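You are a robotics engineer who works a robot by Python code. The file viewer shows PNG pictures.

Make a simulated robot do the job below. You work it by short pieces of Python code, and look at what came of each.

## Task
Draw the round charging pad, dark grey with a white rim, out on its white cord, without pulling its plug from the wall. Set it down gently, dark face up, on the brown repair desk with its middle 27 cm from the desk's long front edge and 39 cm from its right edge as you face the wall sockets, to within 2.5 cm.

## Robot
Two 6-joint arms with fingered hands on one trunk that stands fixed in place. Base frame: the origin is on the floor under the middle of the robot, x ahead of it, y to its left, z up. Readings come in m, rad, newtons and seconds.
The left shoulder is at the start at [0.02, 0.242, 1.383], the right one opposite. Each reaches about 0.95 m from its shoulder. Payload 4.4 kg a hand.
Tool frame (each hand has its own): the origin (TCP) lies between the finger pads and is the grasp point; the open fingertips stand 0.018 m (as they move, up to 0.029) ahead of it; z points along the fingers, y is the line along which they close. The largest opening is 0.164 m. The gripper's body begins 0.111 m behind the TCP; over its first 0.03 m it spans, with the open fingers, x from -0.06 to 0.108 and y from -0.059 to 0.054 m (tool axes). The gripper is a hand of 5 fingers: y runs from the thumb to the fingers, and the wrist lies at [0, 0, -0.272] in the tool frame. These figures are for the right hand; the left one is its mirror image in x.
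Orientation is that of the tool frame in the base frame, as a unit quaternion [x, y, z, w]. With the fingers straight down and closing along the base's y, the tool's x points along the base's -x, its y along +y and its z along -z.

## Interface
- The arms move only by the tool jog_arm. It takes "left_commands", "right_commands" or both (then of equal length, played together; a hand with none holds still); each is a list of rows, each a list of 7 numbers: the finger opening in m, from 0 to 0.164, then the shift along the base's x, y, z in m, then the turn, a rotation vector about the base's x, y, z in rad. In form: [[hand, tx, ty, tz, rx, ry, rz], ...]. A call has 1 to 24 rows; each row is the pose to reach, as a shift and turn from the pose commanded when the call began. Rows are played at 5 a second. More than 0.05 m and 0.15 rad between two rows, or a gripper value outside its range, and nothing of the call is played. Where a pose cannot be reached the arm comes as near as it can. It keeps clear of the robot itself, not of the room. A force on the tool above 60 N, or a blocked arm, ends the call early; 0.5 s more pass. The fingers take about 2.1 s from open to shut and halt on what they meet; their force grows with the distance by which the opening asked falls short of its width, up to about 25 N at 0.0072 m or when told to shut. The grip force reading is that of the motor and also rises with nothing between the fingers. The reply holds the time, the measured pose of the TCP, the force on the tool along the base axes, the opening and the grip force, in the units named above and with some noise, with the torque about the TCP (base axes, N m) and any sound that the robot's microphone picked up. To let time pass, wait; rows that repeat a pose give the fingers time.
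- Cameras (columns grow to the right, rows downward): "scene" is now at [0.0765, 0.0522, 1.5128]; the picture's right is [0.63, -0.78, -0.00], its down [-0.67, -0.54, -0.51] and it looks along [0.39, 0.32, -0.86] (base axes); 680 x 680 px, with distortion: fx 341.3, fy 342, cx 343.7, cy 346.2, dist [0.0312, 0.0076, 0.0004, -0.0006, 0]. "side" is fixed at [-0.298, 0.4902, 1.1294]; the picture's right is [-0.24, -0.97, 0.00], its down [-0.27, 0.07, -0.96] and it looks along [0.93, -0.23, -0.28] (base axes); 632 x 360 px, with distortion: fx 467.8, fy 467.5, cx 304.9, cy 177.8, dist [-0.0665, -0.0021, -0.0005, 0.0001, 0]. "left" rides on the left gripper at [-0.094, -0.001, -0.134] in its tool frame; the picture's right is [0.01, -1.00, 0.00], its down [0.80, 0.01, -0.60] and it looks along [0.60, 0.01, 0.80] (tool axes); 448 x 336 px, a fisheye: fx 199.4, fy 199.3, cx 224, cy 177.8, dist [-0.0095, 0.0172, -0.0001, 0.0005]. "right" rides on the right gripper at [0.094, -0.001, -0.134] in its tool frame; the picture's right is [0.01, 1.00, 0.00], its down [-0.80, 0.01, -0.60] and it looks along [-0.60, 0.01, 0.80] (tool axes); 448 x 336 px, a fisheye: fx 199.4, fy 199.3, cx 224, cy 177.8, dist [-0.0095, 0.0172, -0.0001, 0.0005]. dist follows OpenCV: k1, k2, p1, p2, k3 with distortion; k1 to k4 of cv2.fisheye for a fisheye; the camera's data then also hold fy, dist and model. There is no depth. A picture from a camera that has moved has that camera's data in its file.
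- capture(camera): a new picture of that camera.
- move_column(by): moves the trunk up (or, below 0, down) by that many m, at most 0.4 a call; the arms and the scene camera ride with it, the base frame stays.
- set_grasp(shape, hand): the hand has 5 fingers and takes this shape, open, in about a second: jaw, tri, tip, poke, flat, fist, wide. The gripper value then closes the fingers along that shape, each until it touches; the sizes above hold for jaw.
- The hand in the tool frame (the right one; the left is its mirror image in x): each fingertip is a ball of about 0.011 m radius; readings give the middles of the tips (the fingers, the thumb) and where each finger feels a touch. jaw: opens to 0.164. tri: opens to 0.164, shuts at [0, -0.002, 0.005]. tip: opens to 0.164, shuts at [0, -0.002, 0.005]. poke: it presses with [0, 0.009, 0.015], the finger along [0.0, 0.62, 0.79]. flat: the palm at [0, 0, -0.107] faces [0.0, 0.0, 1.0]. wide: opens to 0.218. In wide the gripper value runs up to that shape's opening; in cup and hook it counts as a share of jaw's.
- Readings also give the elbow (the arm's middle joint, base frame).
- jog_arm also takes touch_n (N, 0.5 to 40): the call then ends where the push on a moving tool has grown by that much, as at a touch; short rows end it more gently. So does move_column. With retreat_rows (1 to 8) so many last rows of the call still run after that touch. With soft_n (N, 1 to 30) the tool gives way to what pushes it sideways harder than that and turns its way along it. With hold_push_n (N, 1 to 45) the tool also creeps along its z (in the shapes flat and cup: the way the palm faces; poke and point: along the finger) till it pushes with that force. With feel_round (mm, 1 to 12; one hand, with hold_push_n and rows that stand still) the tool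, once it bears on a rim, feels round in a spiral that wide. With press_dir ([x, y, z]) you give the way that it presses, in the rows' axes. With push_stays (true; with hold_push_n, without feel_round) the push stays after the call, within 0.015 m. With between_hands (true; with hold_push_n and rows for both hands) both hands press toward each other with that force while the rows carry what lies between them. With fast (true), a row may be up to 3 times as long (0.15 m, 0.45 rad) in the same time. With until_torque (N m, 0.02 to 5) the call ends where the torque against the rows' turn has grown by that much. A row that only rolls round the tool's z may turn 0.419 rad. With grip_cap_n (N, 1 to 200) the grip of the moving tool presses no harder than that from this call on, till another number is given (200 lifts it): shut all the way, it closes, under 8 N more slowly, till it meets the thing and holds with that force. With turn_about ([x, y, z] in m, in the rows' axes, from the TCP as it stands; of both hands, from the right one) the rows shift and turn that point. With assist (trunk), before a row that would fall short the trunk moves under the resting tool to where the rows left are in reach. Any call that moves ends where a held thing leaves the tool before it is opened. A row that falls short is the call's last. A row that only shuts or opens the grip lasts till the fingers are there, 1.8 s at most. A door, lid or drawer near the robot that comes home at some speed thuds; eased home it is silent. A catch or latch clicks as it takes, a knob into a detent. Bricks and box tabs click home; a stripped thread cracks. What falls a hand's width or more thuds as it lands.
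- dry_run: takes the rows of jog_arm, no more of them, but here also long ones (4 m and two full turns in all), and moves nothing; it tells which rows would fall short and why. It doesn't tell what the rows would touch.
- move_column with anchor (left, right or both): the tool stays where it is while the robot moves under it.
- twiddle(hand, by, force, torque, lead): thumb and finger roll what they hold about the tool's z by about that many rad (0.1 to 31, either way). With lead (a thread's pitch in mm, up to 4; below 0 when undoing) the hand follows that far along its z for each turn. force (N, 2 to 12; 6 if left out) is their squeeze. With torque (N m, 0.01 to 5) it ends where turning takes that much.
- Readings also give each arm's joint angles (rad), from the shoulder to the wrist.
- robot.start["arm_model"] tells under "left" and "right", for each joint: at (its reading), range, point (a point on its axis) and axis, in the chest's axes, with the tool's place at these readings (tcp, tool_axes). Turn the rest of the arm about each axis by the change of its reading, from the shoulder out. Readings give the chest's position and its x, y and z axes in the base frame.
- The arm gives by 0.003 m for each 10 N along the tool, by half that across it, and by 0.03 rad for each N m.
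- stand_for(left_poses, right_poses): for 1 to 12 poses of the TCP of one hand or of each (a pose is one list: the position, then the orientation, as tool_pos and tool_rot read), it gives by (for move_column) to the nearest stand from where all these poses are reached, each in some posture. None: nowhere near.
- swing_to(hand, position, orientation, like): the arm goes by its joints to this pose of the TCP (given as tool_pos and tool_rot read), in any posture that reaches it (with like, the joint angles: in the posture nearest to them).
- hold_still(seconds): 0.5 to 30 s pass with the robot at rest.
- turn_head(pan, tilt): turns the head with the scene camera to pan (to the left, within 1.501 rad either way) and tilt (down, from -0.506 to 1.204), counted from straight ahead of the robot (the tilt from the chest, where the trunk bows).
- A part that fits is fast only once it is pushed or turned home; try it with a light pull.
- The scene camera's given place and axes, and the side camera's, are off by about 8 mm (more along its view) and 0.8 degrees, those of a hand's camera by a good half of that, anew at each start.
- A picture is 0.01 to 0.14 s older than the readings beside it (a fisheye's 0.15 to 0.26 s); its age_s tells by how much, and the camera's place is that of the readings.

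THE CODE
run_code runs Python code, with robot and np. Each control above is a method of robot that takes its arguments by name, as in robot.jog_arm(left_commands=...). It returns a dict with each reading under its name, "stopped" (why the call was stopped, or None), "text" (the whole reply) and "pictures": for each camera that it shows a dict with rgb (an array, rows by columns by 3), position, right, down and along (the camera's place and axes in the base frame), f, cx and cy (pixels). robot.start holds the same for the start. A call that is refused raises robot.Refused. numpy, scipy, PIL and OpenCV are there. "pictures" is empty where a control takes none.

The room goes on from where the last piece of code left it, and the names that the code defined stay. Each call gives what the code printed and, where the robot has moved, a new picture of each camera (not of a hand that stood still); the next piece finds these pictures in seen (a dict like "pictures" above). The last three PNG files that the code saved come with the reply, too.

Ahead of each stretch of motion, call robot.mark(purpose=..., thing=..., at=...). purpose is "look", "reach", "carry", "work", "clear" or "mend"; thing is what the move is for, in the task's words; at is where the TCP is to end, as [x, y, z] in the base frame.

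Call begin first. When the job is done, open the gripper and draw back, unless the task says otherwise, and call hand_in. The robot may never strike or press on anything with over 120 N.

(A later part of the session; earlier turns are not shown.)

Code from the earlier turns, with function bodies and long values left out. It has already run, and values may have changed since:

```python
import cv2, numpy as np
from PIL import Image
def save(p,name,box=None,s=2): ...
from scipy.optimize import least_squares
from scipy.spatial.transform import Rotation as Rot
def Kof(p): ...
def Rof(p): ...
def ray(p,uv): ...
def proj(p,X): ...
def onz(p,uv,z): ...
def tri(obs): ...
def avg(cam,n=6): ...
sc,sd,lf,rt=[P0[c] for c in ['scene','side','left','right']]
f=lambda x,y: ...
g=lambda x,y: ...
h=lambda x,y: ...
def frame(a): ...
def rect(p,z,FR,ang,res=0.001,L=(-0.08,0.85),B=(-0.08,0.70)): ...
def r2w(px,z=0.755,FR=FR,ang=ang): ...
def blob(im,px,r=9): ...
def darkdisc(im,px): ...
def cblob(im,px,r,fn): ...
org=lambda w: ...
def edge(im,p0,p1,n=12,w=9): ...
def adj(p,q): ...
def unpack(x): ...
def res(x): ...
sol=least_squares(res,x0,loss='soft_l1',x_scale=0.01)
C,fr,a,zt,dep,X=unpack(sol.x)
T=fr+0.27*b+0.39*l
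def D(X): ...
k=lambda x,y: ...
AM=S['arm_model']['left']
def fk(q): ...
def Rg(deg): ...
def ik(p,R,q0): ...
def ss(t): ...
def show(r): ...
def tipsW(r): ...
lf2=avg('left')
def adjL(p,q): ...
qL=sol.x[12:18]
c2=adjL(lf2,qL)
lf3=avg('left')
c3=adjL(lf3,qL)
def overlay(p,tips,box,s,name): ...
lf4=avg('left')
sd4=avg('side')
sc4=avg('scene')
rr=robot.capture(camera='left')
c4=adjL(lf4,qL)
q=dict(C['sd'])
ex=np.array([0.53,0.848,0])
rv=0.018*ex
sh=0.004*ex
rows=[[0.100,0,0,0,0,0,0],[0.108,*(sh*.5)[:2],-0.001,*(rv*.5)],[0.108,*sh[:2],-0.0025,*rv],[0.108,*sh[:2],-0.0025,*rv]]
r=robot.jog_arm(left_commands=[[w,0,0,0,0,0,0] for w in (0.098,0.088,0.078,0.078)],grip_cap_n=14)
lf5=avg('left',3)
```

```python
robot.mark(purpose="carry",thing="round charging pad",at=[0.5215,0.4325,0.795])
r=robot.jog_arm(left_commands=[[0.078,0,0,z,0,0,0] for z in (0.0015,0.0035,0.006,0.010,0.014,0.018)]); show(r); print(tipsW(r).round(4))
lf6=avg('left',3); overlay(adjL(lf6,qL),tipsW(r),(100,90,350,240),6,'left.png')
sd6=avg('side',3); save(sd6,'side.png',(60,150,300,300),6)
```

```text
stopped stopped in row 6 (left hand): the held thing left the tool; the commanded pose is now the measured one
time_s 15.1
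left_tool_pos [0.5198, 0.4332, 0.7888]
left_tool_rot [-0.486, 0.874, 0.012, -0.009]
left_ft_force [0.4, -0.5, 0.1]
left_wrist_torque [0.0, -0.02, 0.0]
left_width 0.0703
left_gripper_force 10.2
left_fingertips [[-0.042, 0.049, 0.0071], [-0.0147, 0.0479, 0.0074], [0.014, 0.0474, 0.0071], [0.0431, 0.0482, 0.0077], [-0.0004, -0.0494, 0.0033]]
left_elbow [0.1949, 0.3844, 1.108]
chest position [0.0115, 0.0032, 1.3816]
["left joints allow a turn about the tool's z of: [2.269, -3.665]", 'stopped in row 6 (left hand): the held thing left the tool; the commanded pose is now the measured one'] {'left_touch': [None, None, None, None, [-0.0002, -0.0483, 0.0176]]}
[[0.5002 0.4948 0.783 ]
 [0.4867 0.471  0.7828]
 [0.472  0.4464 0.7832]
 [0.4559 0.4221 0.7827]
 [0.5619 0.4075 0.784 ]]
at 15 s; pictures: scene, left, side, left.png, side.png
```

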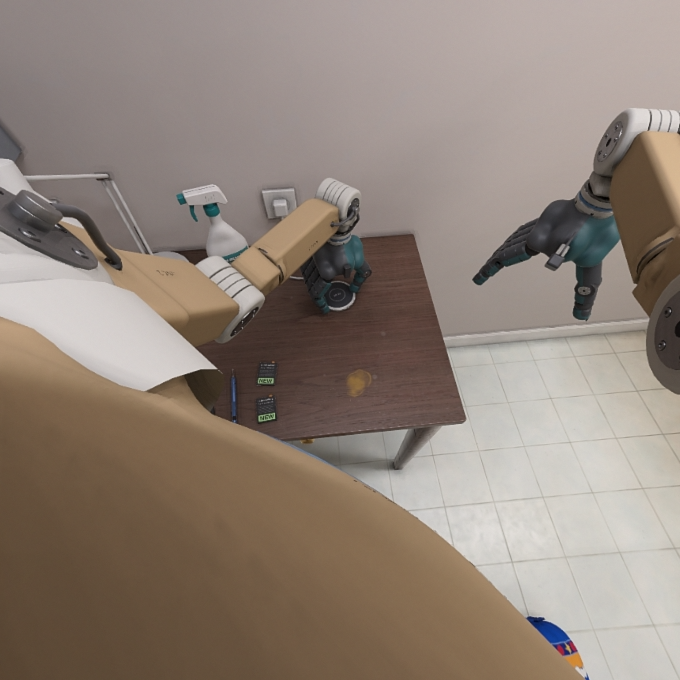

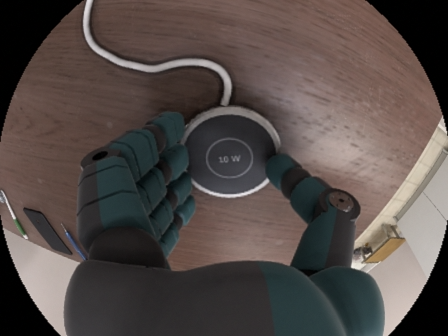

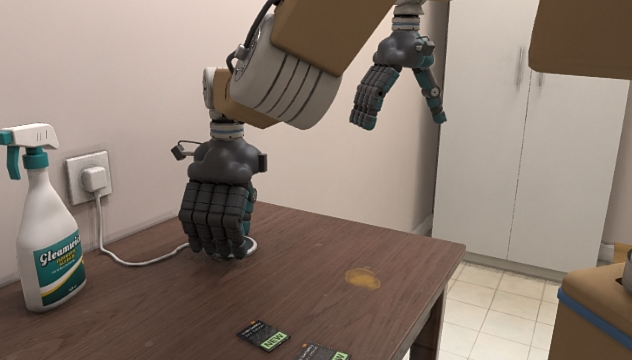

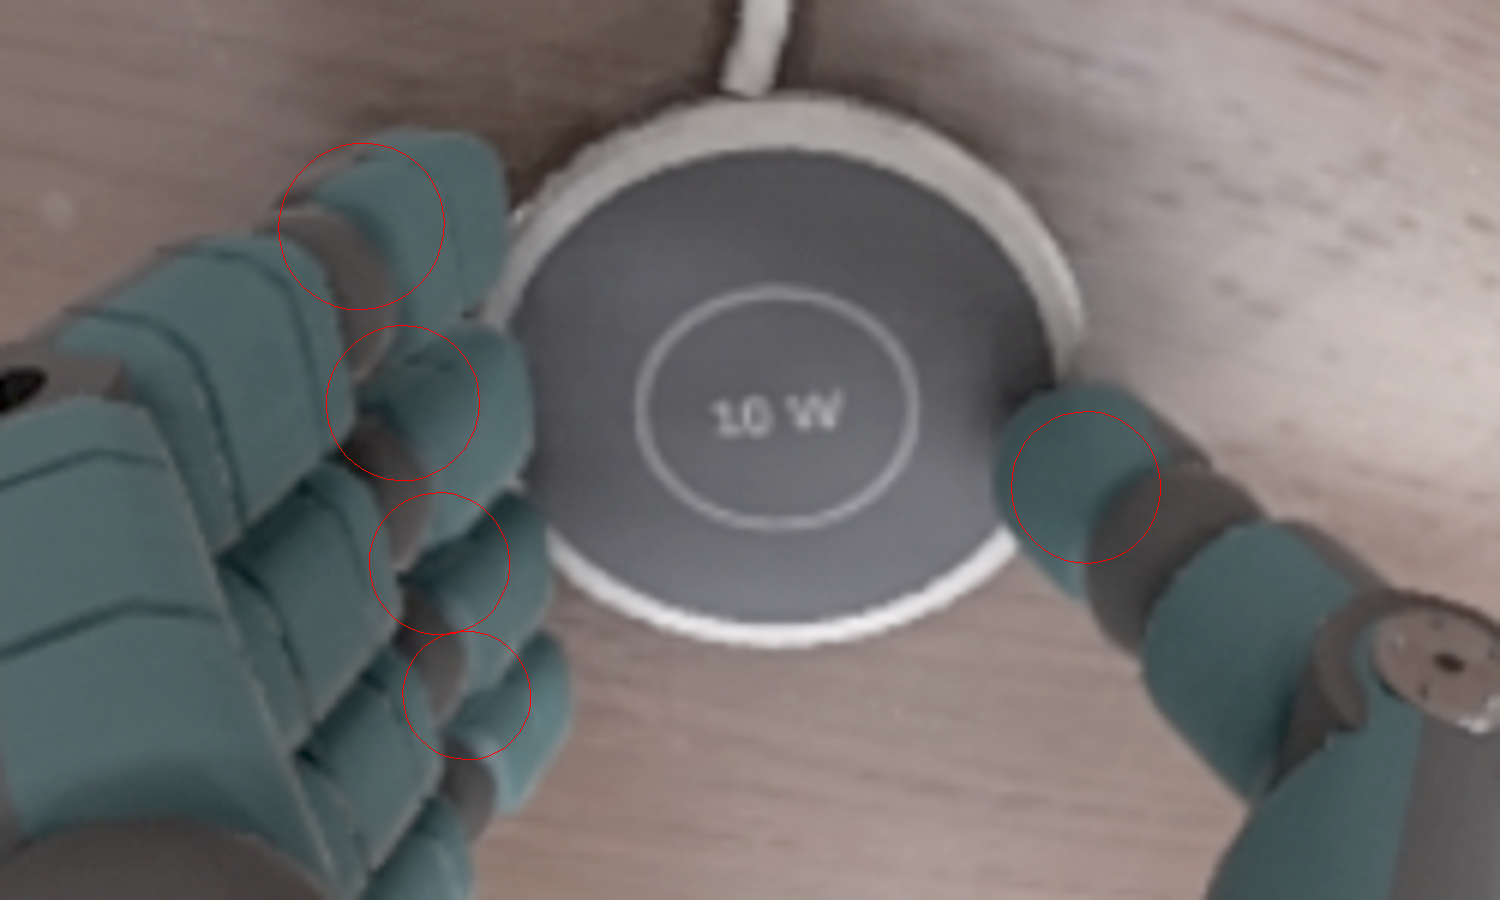

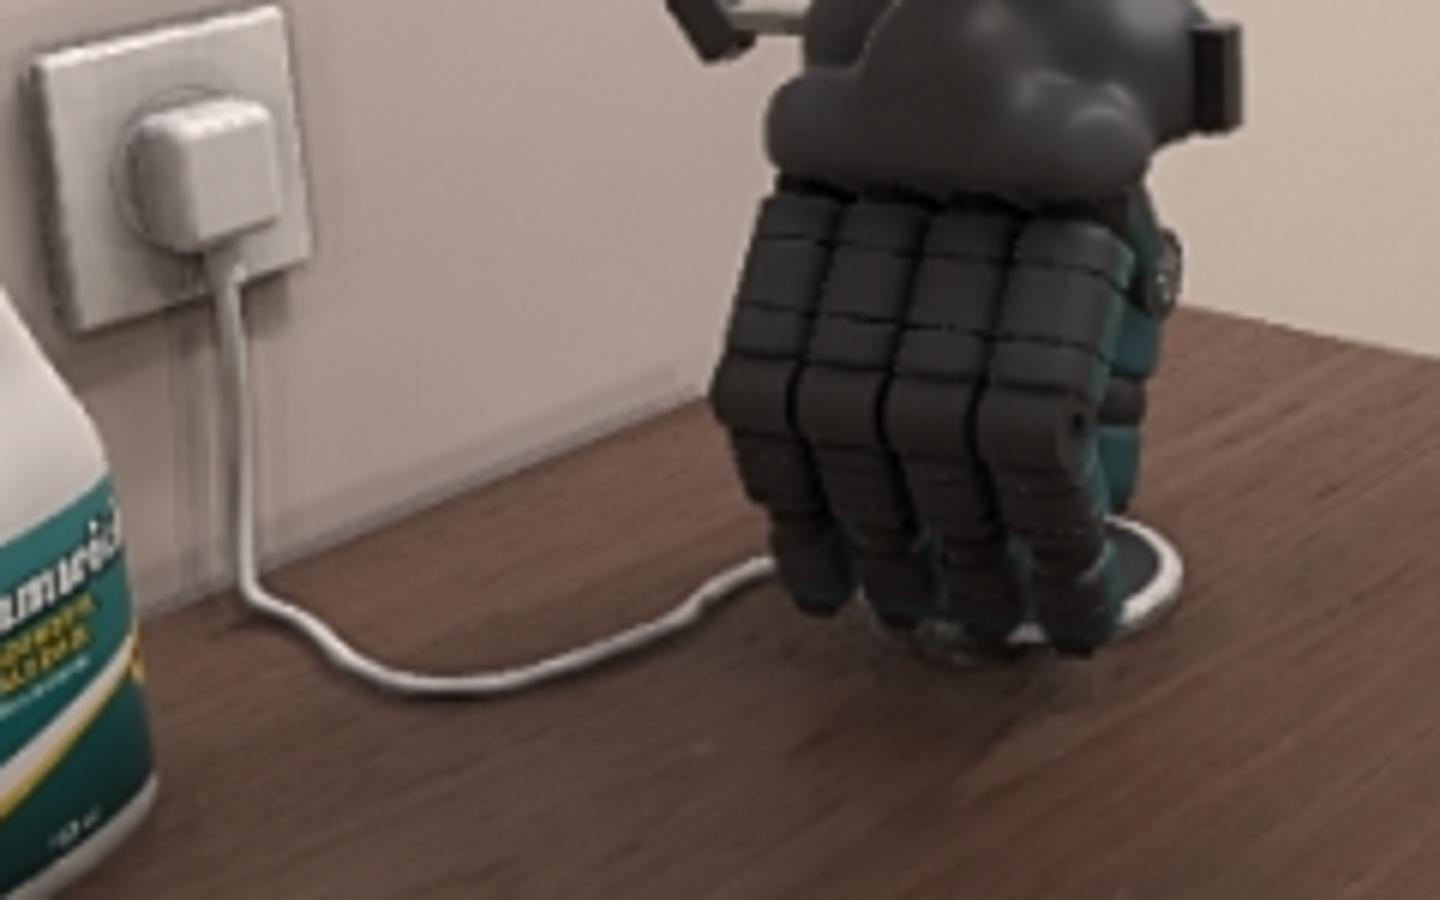

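```python
qnow=np.array(r['left_joint angles']); print(qnow)
rng=np.array(AM['range'])
tF=np.array([0.043,0.054,0.007]); tT=np.array([0,-0.060,0.003])
def diagR(lean,phi):
    u=tF-tT; u/=np.linalg.norm(u); n=np.cross(u,[0,0,1.]); n/=np.linalg.norm(n); n*=np.sign(n[0]); z=np.cross(n,u); z*=np.sign(z[2])
    ph=np.radians(phi); dn=np.cos(ph)*z+np.sin(ph)*n; hh=-np.sin(ph)*z+np.cos(ph)*n
    la=np.radians(lean); H=np.array([np.cos(la),np.sin(la),0]); U=np.array([np.cos(la-np.pi/2),np.sin(la-np.pi/2),0])
    M=np.c_[U,H,[0,0,-1]]@np.c_[u,hh,dn].T
    assert np.linalg.det(M)>0
    return Rot.from_matrix(M)
from scipy.spatial.transform import Slerp
Rn=Rot.from_quat(r['left_tool_rot']); pn=np.array(r['left_tool_pos'])
padW=np.array([0.524,0.431,0.772]); TW=np.array([T[0],T[1],0.772])
for lean in (185,200,215,230,250):
    Rd=diagR(lean,60); mid=(tF+tT)/2
    pa=padW-Rd.apply(mid); pb=TW-Rd.apply(mid)
    q=qnow.copy(); sl=Slerp([0,1],Rot.concatenate([Rn,Rd])); Q=[]
    for t in np.linspace(0,1,21): q,c=ik(pn+(pa-pn)*t+[0,0,0.04*np.sin(np.pi*t)],sl(t),q); Q.append(q)
    e1=fk(q)[2][3]
    for t in np.linspace(0,1,11): q,c=ik(pa+(pb-pa)*t,Rd,q); Q.append(q)
    Q=np.array(Q); print(lean,'turn',round(np.degrees((Rd*Rn.inv()).magnitude())),'pick',Q[20].round(2),'place',Q[-1].round(2),'q5 range',Q[:,4].min().round(2),Q[:,4].max().round(2),'min|q6|',np.abs(Q[:,5]).min().round(2),e1.round(2),fk(q)[2][3].round(2))
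```

```text
[ 0.414  0.457  0.     1.094 -2.712  1.553 -0.646]
185 turn 92 pick [-0.15  0.33 -0.    1.43 -2.9   0.24 -1.83] place [-0.56  0.39 -0.    1.67 -2.58  0.08 -2.1 ] q5 range -3.13 -2.58 min|q6| 0.08 [-0.01  0.36  1.05] [-0.15  0.36  1.09]
200 turn 82 pick [-0.13  0.2  -0.    1.45 -3.69  0.41 -1.07] place [-0.55  0.23 -0.    1.72 -3.82  0.27 -0.9 ] q5 range -3.82 -2.72 min|q6| 0.27 [0.   0.31 1.04] [-0.15  0.31  1.08]
215 turn 73 pick [-0.05  0.09 -0.    1.4  -4.03  0.65 -0.73] place [-0.49  0.08 -0.    1.73 -4.08  0.51 -0.69] q5 range -4.08 -2.72 min|q6| 0.51 [0.03 0.28 1.03] [-0.12  0.26  1.06]
230 turn 66 pick [ 0.07  0.02 -0.    1.28 -4.2   0.9  -0.51] place [-0.4  -0.03 -0.    1.68 -4.24  0.76 -0.54] q5 range -4.24 -2.72 min|q6| 0.76 [0.08 0.25 1.03] [-0.09  0.23  1.04]
250 turn 60 pick [ 0.3   0.   -0.    0.99 -4.23  1.23 -0.23] place [-0.21 -0.08  0.    1.55 -4.31  1.14 -0.36] q5 range -4.31 -2.72 min|q6| 1.14 [0.16 0.24 1.05] [-0.02  0.21  1.03]
at 15 s; pictures: none, as the robot has not moved
```

```python
# add hand views 2,3 and the felt heights to the fit
extra={}
for nm,p,c in (('l2',lf2,c2),('l3',lf3,c3)):
    q=darkdisc(rect(c,0.764,fr,a),(591,323)); e={'pad':proj(c,r2w(q[:2],0.764,fr,a))[0]}
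    im=rect(c,zt,fr,a)
    for n in ('A','C'):
        dd=D(X[n]); px=(int(round(850-dd[0]*1000))+2,int(round(700-dd[1]*1000)))
        if nm=='l2': e[n]=proj(c,r2w(blob(im,px,8),zt,fr,a))[0]
    ed=proj(c,[r2w(k_,zt,fr,a) for k_ in edge(im,(852,230),(852,340),6)]) if nm=='l2' else None
    extra[nm]=(p,e,ed)
def res2(x):
    r_=list(res(x)); C_,fr_,a_,z_,dep_,X_=unpack(x); b_,l_=frame(a_)
    r_+=[(z_-0.760)/0.001,(X_['pad'][2]-0.770)/0.001]
    for nm,(p,e,ed) in extra.items():
        c=adjL(p,x[12:18])
        for n,uv in e.items(): r_+=list((proj(c,X_[n])[0]-uv)/1.0)
        if ed is not None: r_+=list(((onz(c,ed,z_)[:,:2]-fr_)@l_)/0.004)
    # pad centre as felt in the second grip
    c=adjL(lf5,x[12:18]); r_+=list((onz(c,[pad5],0.770)[0,:2]-felt)/0.0015)
    return np.array(r_)
c5=adjL(lf5,qL); q=darkdisc(rect(c5,0.764,fr,a),(594,323)); pad5=proj(c5,r2w(q[:2],0.764,fr,a))[0]
felt=np.array([0.5215,0.4325])+0.0025*np.array([0.848,-0.53])
sol2=least_squares(res2,sol.x,loss='soft_l1',x_scale=0.01)
C2,fr2,a2,z2,dep2,X2=unpack(sol2.x); b2,l2=frame(a2)
print(sol2.cost,fr2,np.degrees(a2),z2,dep2); print(sol2.x[:24].reshape(4,6).round(4))
T2=fr2+0.27*b2+0.39*l2; print('target',T2,'pad0',X2['pad'])
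def padpos(c,guess,z=0.770):
    g_=np.array(guess[:2])-fr2; q=darkdisc(rect(c,z,fr2,a2),(850-1000*g_@l2,700-1000*g_@b2)); W=r2w(q[:2],z,fr2,a2)
    return W[:2].round(4),'from right',round(0.85-q[0]/1000,4),'from front',round(0.7-q[1]/1000,4),'r',round(q[2],1)
for nm,p in (('5',lf5),('6',lf6)): print(nm,padpos(adjL(p,sol2.x[12:18]),felt))
```

```text
15.135082270720861 [ 0.43726872 -0.01541024] 44.74804353740823 0.7599724997063186 0.5956837337010903
[[-0.0007 -0.0035  0.0002 -0.0089  0.0094 -0.0016]
 [ 0.002   0.0017  0.0009 -0.0052 -0.0055 -0.0029]
 [ 0.0034  0.0031  0.0072 -0.0102 -0.0056 -0.0066]
 [-0.0014  0.0029  0.003   0.0075 -0.0017  0.002 ]]
target [0.35446897 0.45164886] pad0 [0.5196774  0.43321561 0.7699592 ]
5 (array([0.5264, 0.4321]), 'from right', np.float64(0.2551), 'from front', np.float64(0.3783), 'r', np.float64(43.6))
6 (array([0.5225, 0.433 ]), 'from right', np.float64(0.2585), 'from front', np.float64(0.3761), 'r', np.float64(43.8))
at 15 s; pictures: none, as the robot has not moved
```

```python
rv=-0.017*ex
robot.mark(purpose="mend",thing="round charging pad",at=[0.5198,0.4332,0.7812])
rows=[[0.106,0,0,0,0,0,0],[0.106,0,0,-0.003,*(rv*.4)],[0.106,0,0,-0.006,*(rv*.8)],[0.106,0,0,-0.0078,*rv],[0.106,0,0,-0.0078,*rv],[0.094,0,0,-0.0078,*rv],[0.085,0,0,-0.0078,*rv]]
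r=robot.jog_arm(left_commands=rows,grip_cap_n=6); show(r); print(tipsW(r).round(4))
lf7=avg('left',3); c7=adjL(lf7,sol2.x[12:18]); overlay(c7,tipsW(r),(100,90,350,240),6,'left.png'); print(padpos(c7,felt))
```

```text
stopped None
time_s 18.9
left_tool_pos [0.5194, 0.4323, 0.7823]
left_tool_rot [-0.484, 0.875, 0.004, -0.005]
left_ft_force [-0.2, 0.1, 1.2]
left_wrist_torque [0.0, -0.03, 0.02]
left_width 0.087
left_gripper_force 5.2
left_fingertips [[-0.0433, 0.0544, 0.0054], [-0.0135, 0.056, 0.0058], [0.0138, 0.0549, 0.0064], [0.0429, 0.0551, 0.006], [0.0001, -0.0576, 0.0028]]
left_elbow [0.1923, 0.3862, 1.1027]
chest position [0.0113, 0.0031, 1.3816]
["left joints allow a turn about the tool's z of: [2.269, -3.665]"] {'left_touch': [None, [-0.0135, 0.0477, 0.0124], None, None, [-0.0007, -0.0488, 0.0122]]}
[[0.4963 0.4979 0.7773]
 [0.4791 0.4735 0.7771]
 [0.4655 0.4498 0.7766]
 [0.4499 0.4253 0.7772]
 [0.5681 0.4016 0.7788]]
(array([0.5223, 0.4321]), 'from right', np.float64(0.258), 'from front', np.float64(0.3755), 'r', np.float64(44.0))
at 19 s; pictures: scene, left, side, left.png
```

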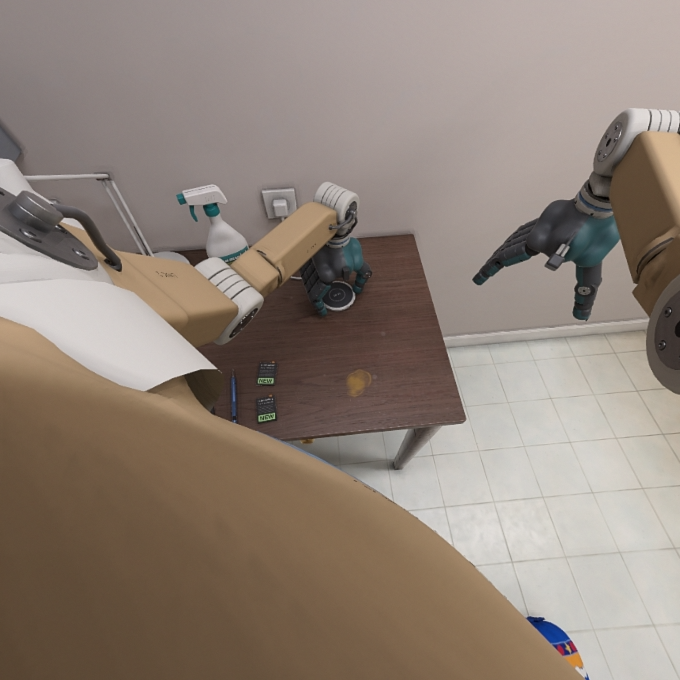

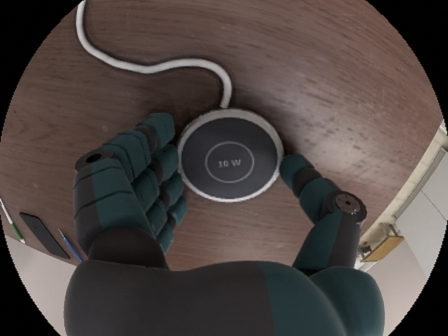

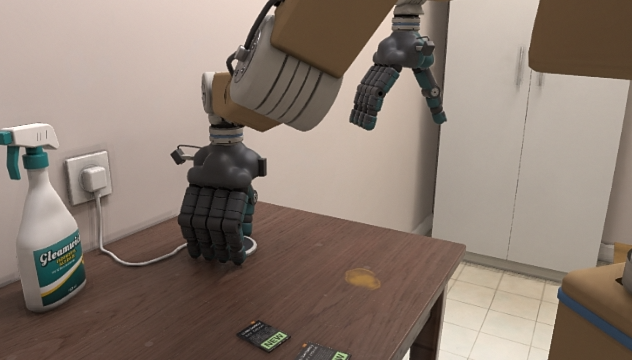

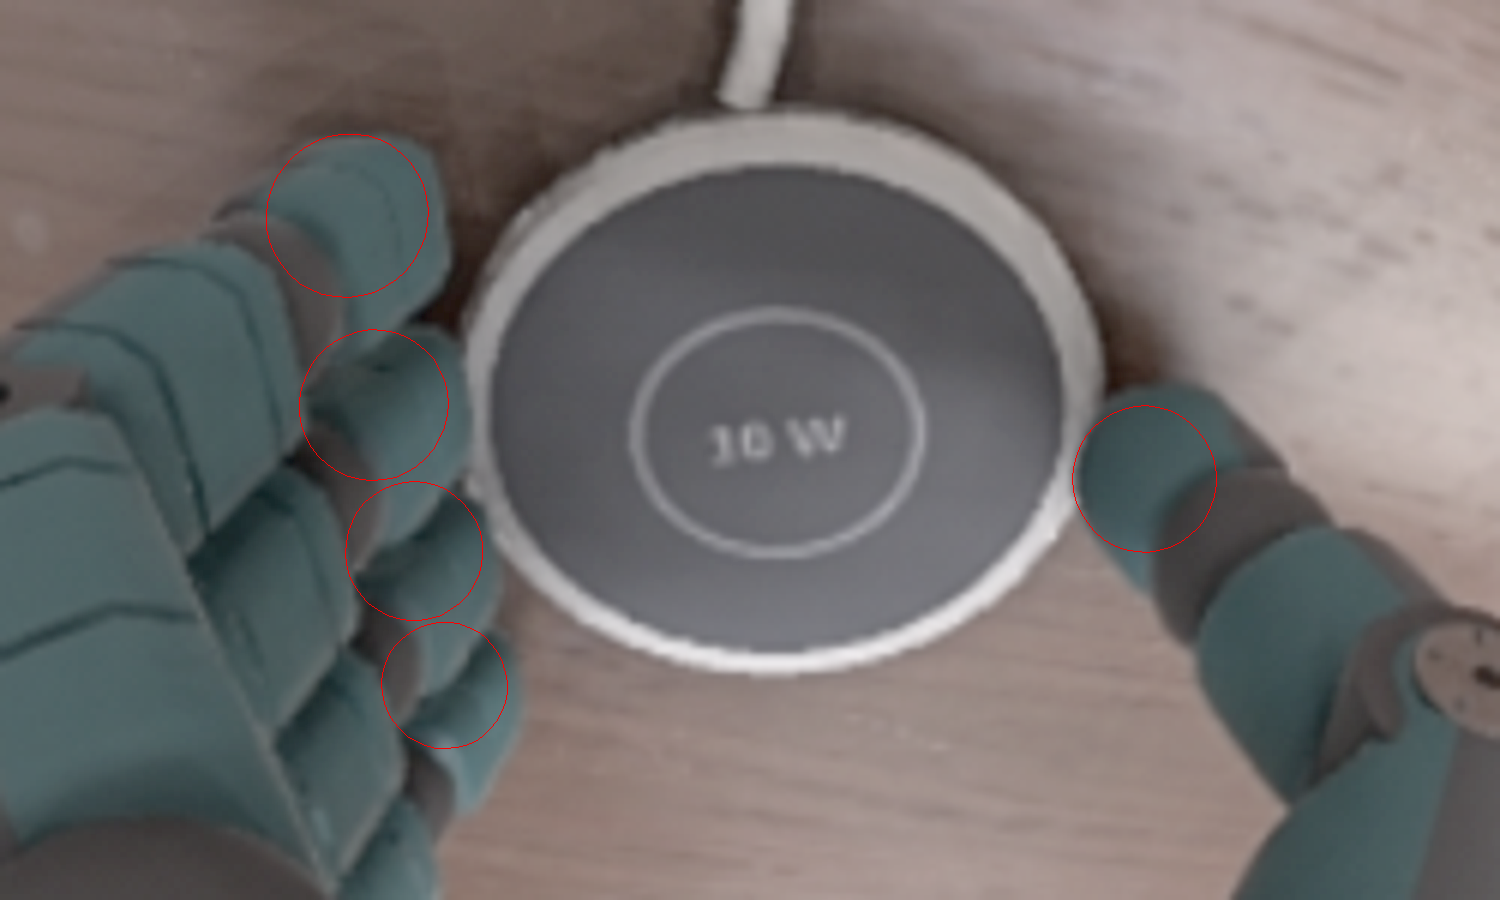

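```python
d=T2-padpos(c7,felt)[0]; print(d)
n=22; rows=[[0.085,*(d*ss(i/n)),-0.001*min(1,i/3),0,0,0] for i in range(1,n+1)]
end=np.array(r['left_tool_pos'])+np.r_[d,-0.001]
print(robot.dry_run(left_commands=rows)['text'])
robot.mark(purpose="carry",thing="round charging pad",at=end.tolist())
r=robot.jog_arm(left_commands=rows); show(r); print(tipsW(r).round(4))
lf8=avg('left',3); c8=adjL(lf8,sol2.x[12:18]); print(padpos(c8,np.array(r['left_tool_pos'])))
im=rect(c8,z2,fr2,a2); cv2.rectangle(im,(850,700),(0,int(700-dep2*1000)),(0,255,0),1); cv2.circle(im,(460,430),50,(255,0,0),1); Image.fromarray(im).save('rect.png')
save(avg('side',3),'side.png',(0,120,330,360),4)
```

```text
[-0.16783103  0.01954886]
every row is in reach
left fingertips at the last pose, as now bent (base frame): [[0.328, 0.519, 0.775], [0.312, 0.494, 0.775], [0.298, 0.47, 0.775], [0.282, 0.446, 0.775], [0.401, 0.422, 0.776]]
stopped None
time_s 23.6
left_tool_pos [0.3524, 0.454, 0.7823]
left_tool_rot [-0.483, 0.876, 0.003, -0.005]
left_ft_force [0.8, -0.2, 2.8]
left_wrist_torque [0.0, -0.03, -0.05]
left_width 0.0853
left_gripper_force 2.6
left_fingertips [[-0.0431, 0.0544, 0.0053], [-0.0137, 0.0539, 0.0054], [0.0141, 0.0543, 0.0055], [0.0431, 0.0536, 0.0063], [0.0001, -0.0576, 0.0028]]
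left_elbow [0.0221, 0.4397, 1.0896]
chest position [0.0078, 0.0044, 1.3812]
["left joints allow a turn about the tool's z of: [2.443, -3.491]"] {'left_touch': [None, [-0.0139, 0.0463, 0.0139], None, None, [-0.0009, -0.0488, 0.012]]}
[[0.3293 0.5195 0.7773]
 [0.3141 0.4944 0.7774]
 [0.2989 0.4711 0.7774]
 [0.284  0.4462 0.7768]
 [0.401  0.4232 0.7789]]
(array([0.3559, 0.4542]), 'from right', np.float64(0.3908), 'from front', np.float64(0.2728), 'r', np.float64(43.6))
at 24 s; pictures: scene, left, side, rect.png, side.png
```

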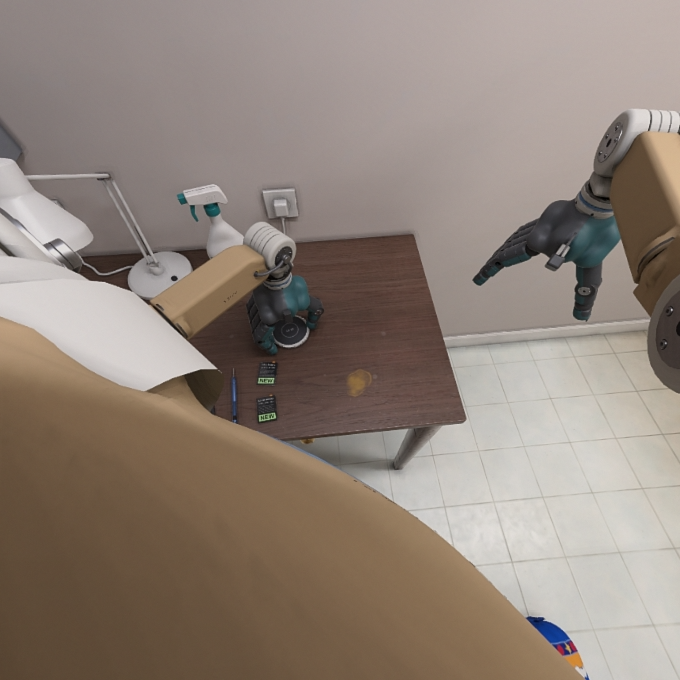

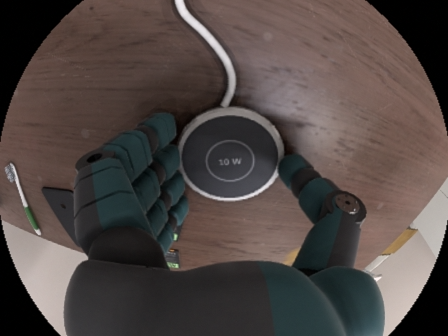

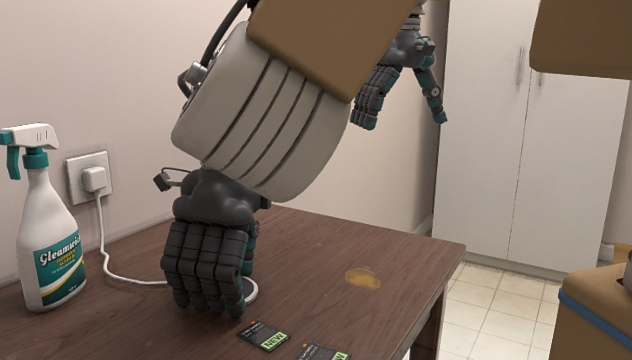

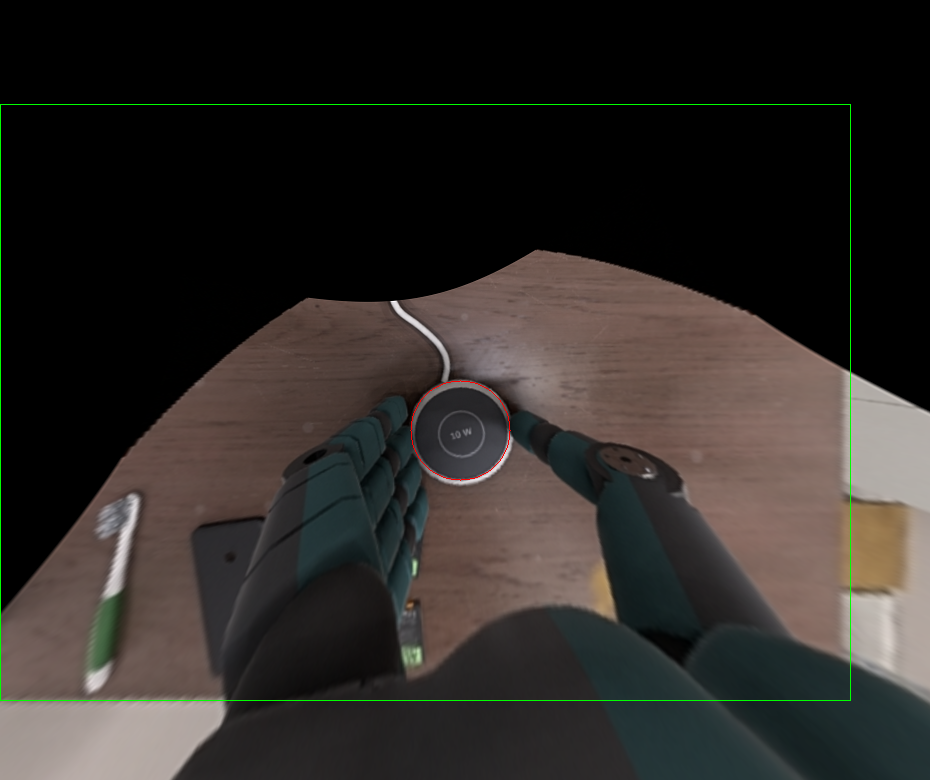

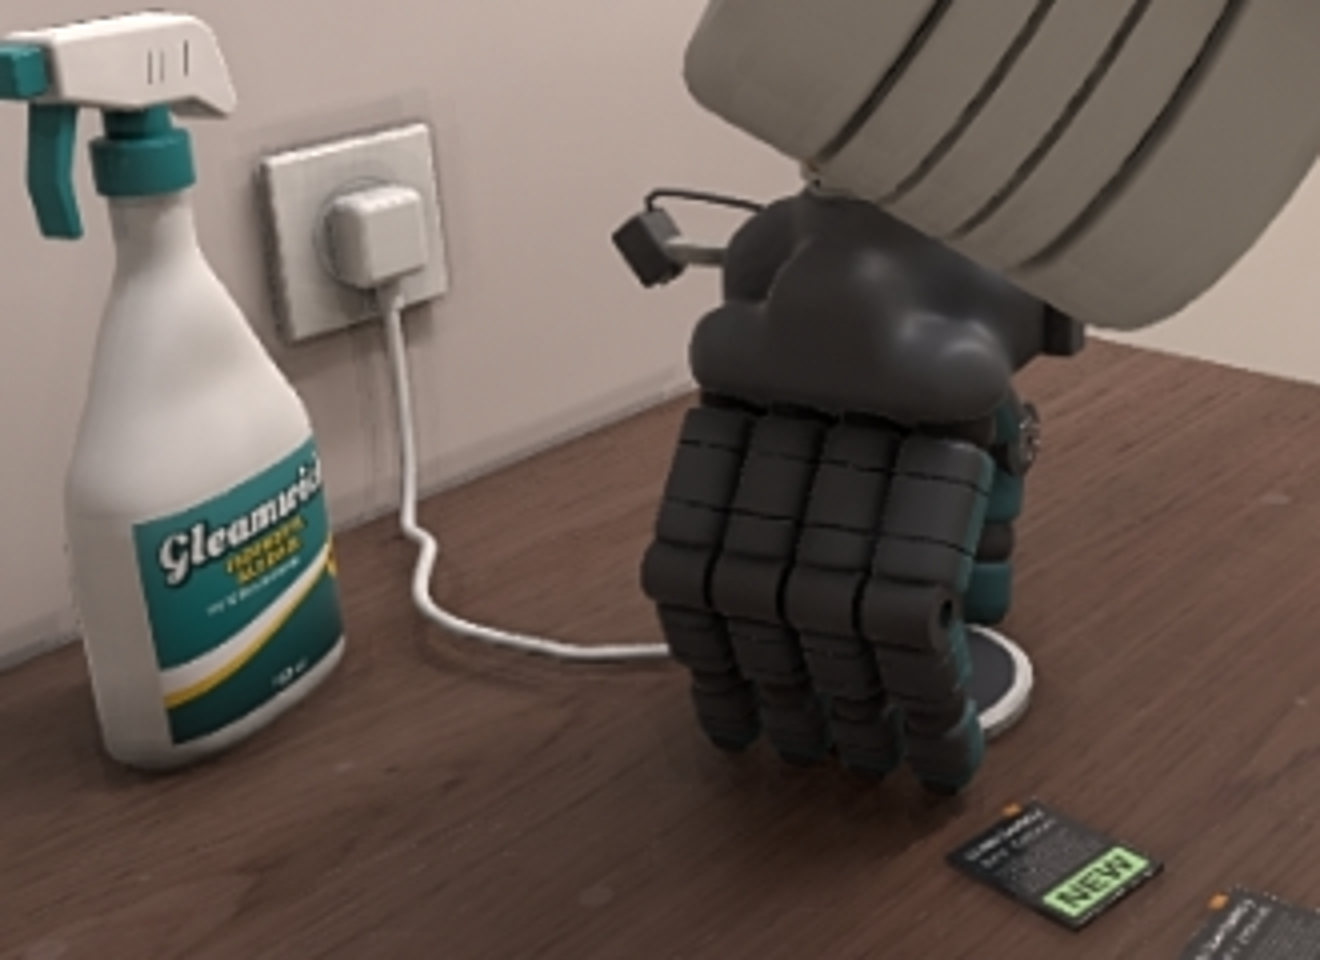

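```python
p=np.array(r['left_tool_pos']); dv=np.array([0.035,-0.02,0.14])
robot.mark(purpose="clear",thing="round charging pad",at=(p+dv).tolist())
n=9; rows=[[0.105,0,0,0,0,0,0]]
for i in range(1,n+1):
    t=i/n; w=ss((t-0.3)/0.7); rows.append([0.105+0.045*w,dv[0]*w,dv[1]*w,dv[2]*ss(t),0,0,0])
r=robot.jog_arm(left_commands=rows); show(r)
F={c:avg(c,4) for c in('scene','side','left')}
cs=[adj(F['scene'],sol2.x[:6]),adj(F['side'],sol2.x[6:12]),adjL(F['left'],sol2.x[12:18])]
out=[]
for c in cs:
    try: print(padpos(c,T2))
    except Exception as e: print('hidden',e)
    im=rect(c,z2,fr2,a2); cv2.rectangle(im,(850,700),(0,int(700-dep2*1000)),(0,255,0),1); cv2.circle(im,(460,430),50,(255,0,0),1); out.append(im)
out.append(rect(C2['sc'],z2,fr2,a2))
Image.fromarray(np.vstack([np.hstack(out[:2]),np.hstack(out[2:])])).save('rect.png')
Image.fromarray(np.hstack([sd['rgb'][120:360,0:360],F['side']['rgb'][120:360,0:360]])).resize((1800,600),Image.BICUBIC).save('side.png')
```

```text
stopped None
time_s 27.1
left_tool_pos [0.3855, 0.4328, 0.92]
left_tool_rot [-0.485, 0.874, 0.005, -0.005]
left_ft_force [-0.4, -0.1, 0.0]
left_wrist_torque [0.0, 0.0, -0.01]
left_width 0.1492
left_gripper_force 0.0
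left_fingertips [[-0.0434, 0.0856, 0.0067], [-0.014, 0.086, 0.007], [0.0145, 0.0862, 0.0061], [0.0427, 0.0853, 0.0078], [-0.0003, -0.0882, 0.0035]]
left_elbow [0.0669, 0.4858, 1.1293]
chest position [0.0083, 0.0048, 1.3812]
["left joints allow a turn about the tool's z of: [2.618, -3.316]"] {}
(array([0.3845, 0.4853]), 'from right', np.float64(0.3928), 'from front', np.float64(0.3151), 'r', np.float64(42.5))
(array([0.3873, 0.4877]), 'from right', np.float64(0.3925), 'from front', np.float64(0.3187), 'r', np.float64(43.9))
(array([0.3544, 0.4553]), 'from right', np.float64(0.3926), 'from front', np.float64(0.2725), 'r', np.float64(41.1))
at 27 s; pictures: scene, left, side, rect.png, side.png
```

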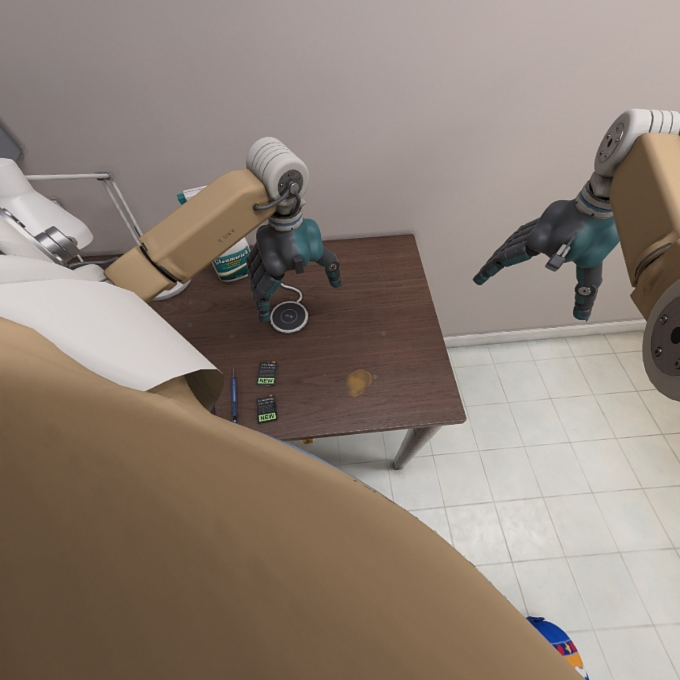

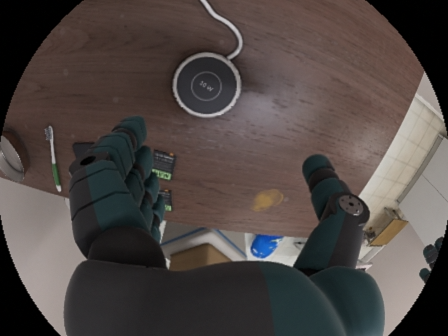

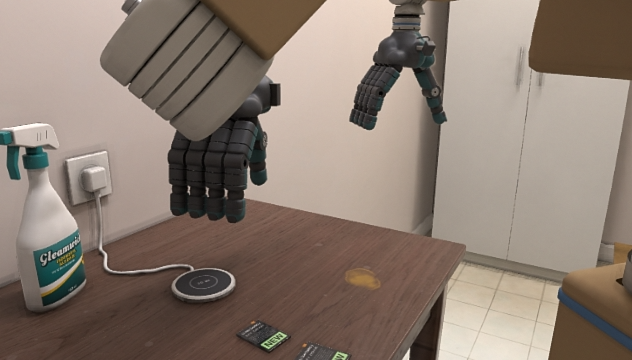

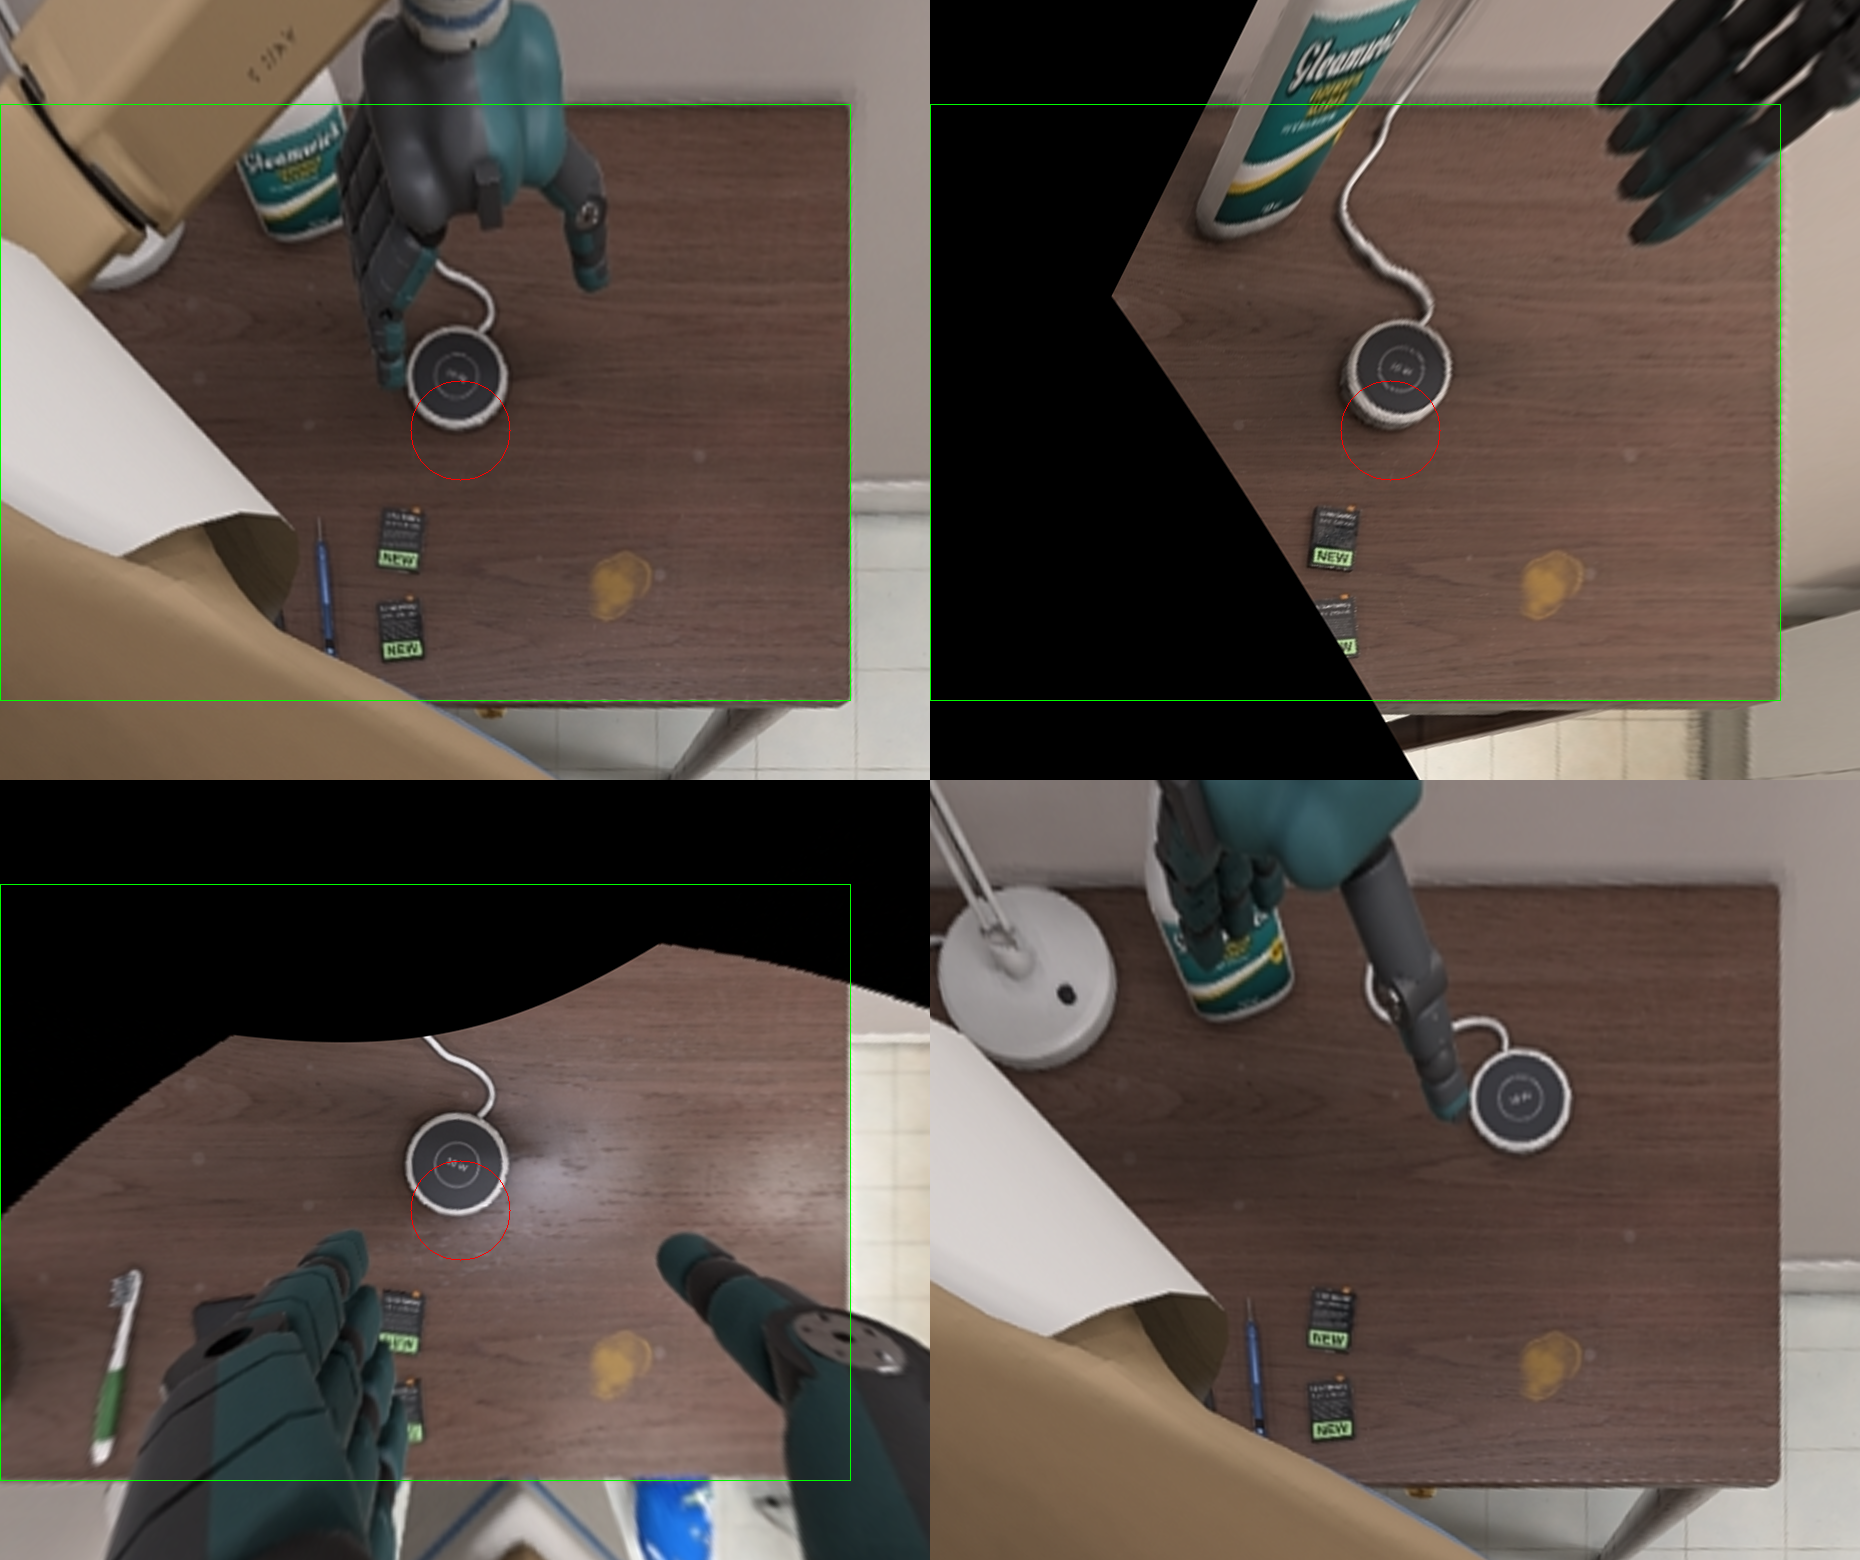

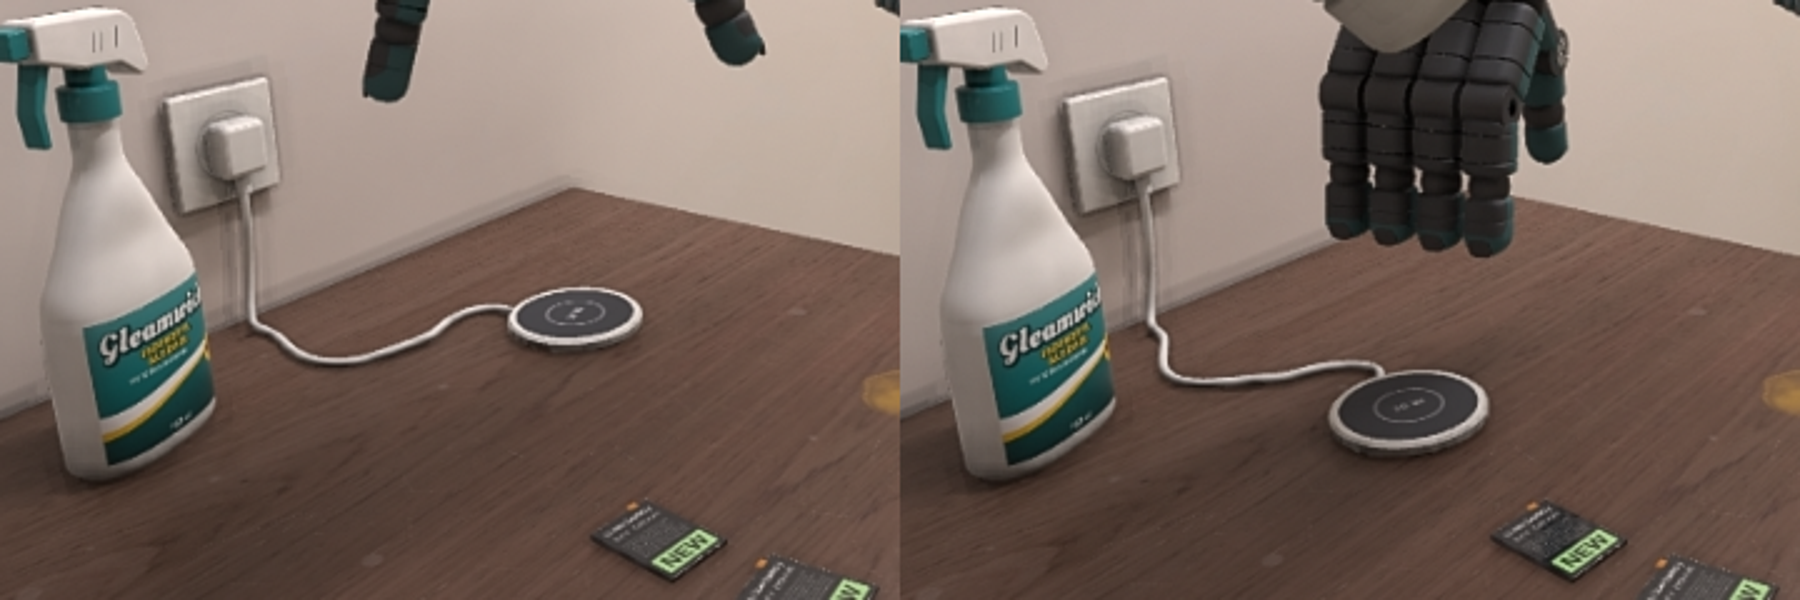

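```python
now=np.array([0.385,0.486])
h_=robot.hold_still(seconds=2); print(h_['time_s'],h_['left_ft_force'],h_['left_wrist_torque'])
G={c:avg(c,4) for c in('scene','side','left')}
cs=[adj(G['scene'],sol2.x[:6]),adj(G['side'],sol2.x[6:12]),adjL(G['left'],sol2.x[12:18])]
for c in cs: print(padpos(c,now))
print('before',padpos(adjL(F['left'],sol2.x[12:18]),now))
sd8=Image.open('side.png')
def rr_(c,z=0.763): return rect(c,z,fr2,a2,res=0.0005,L=(0.18,0.52),B=(0.20,0.62))
row1=np.hstack([rr_(C2['sd']),rr_(C2['lf']),rr_(adjL(lf2,sol2.x[12:18]))])
row2=np.hstack([rr_(cs[1]),rr_(cs[2]),rr_(c8)])
Image.fromarray(np.vstack([row1,row2])).save('rect.png')
save(G['side'],'side.png',(60,150,260,320),7)
```

```text
29.1 [0.5, 0.5, -0.4] [0.05, 0.03, -0.01]
(array([0.3861, 0.487 ]), 'from right', np.float64(0.3928), 'from front', np.float64(0.3173), 'r', np.float64(43.7))
(array([0.3865, 0.4872]), 'from right', np.float64(0.3927), 'from front', np.float64(0.3178), 'r', np.float64(43.8))
(array([0.3869, 0.4879]), 'from right', np.float64(0.3929), 'from front', np.float64(0.3185), 'r', np.float64(43.9))
before (array([0.3862, 0.4875]), 'from right', np.float64(0.3931), 'from front', np.float64(0.3178), 'r', np.float64(43.9))
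at 29 s; pictures: scene, side, side.png
```

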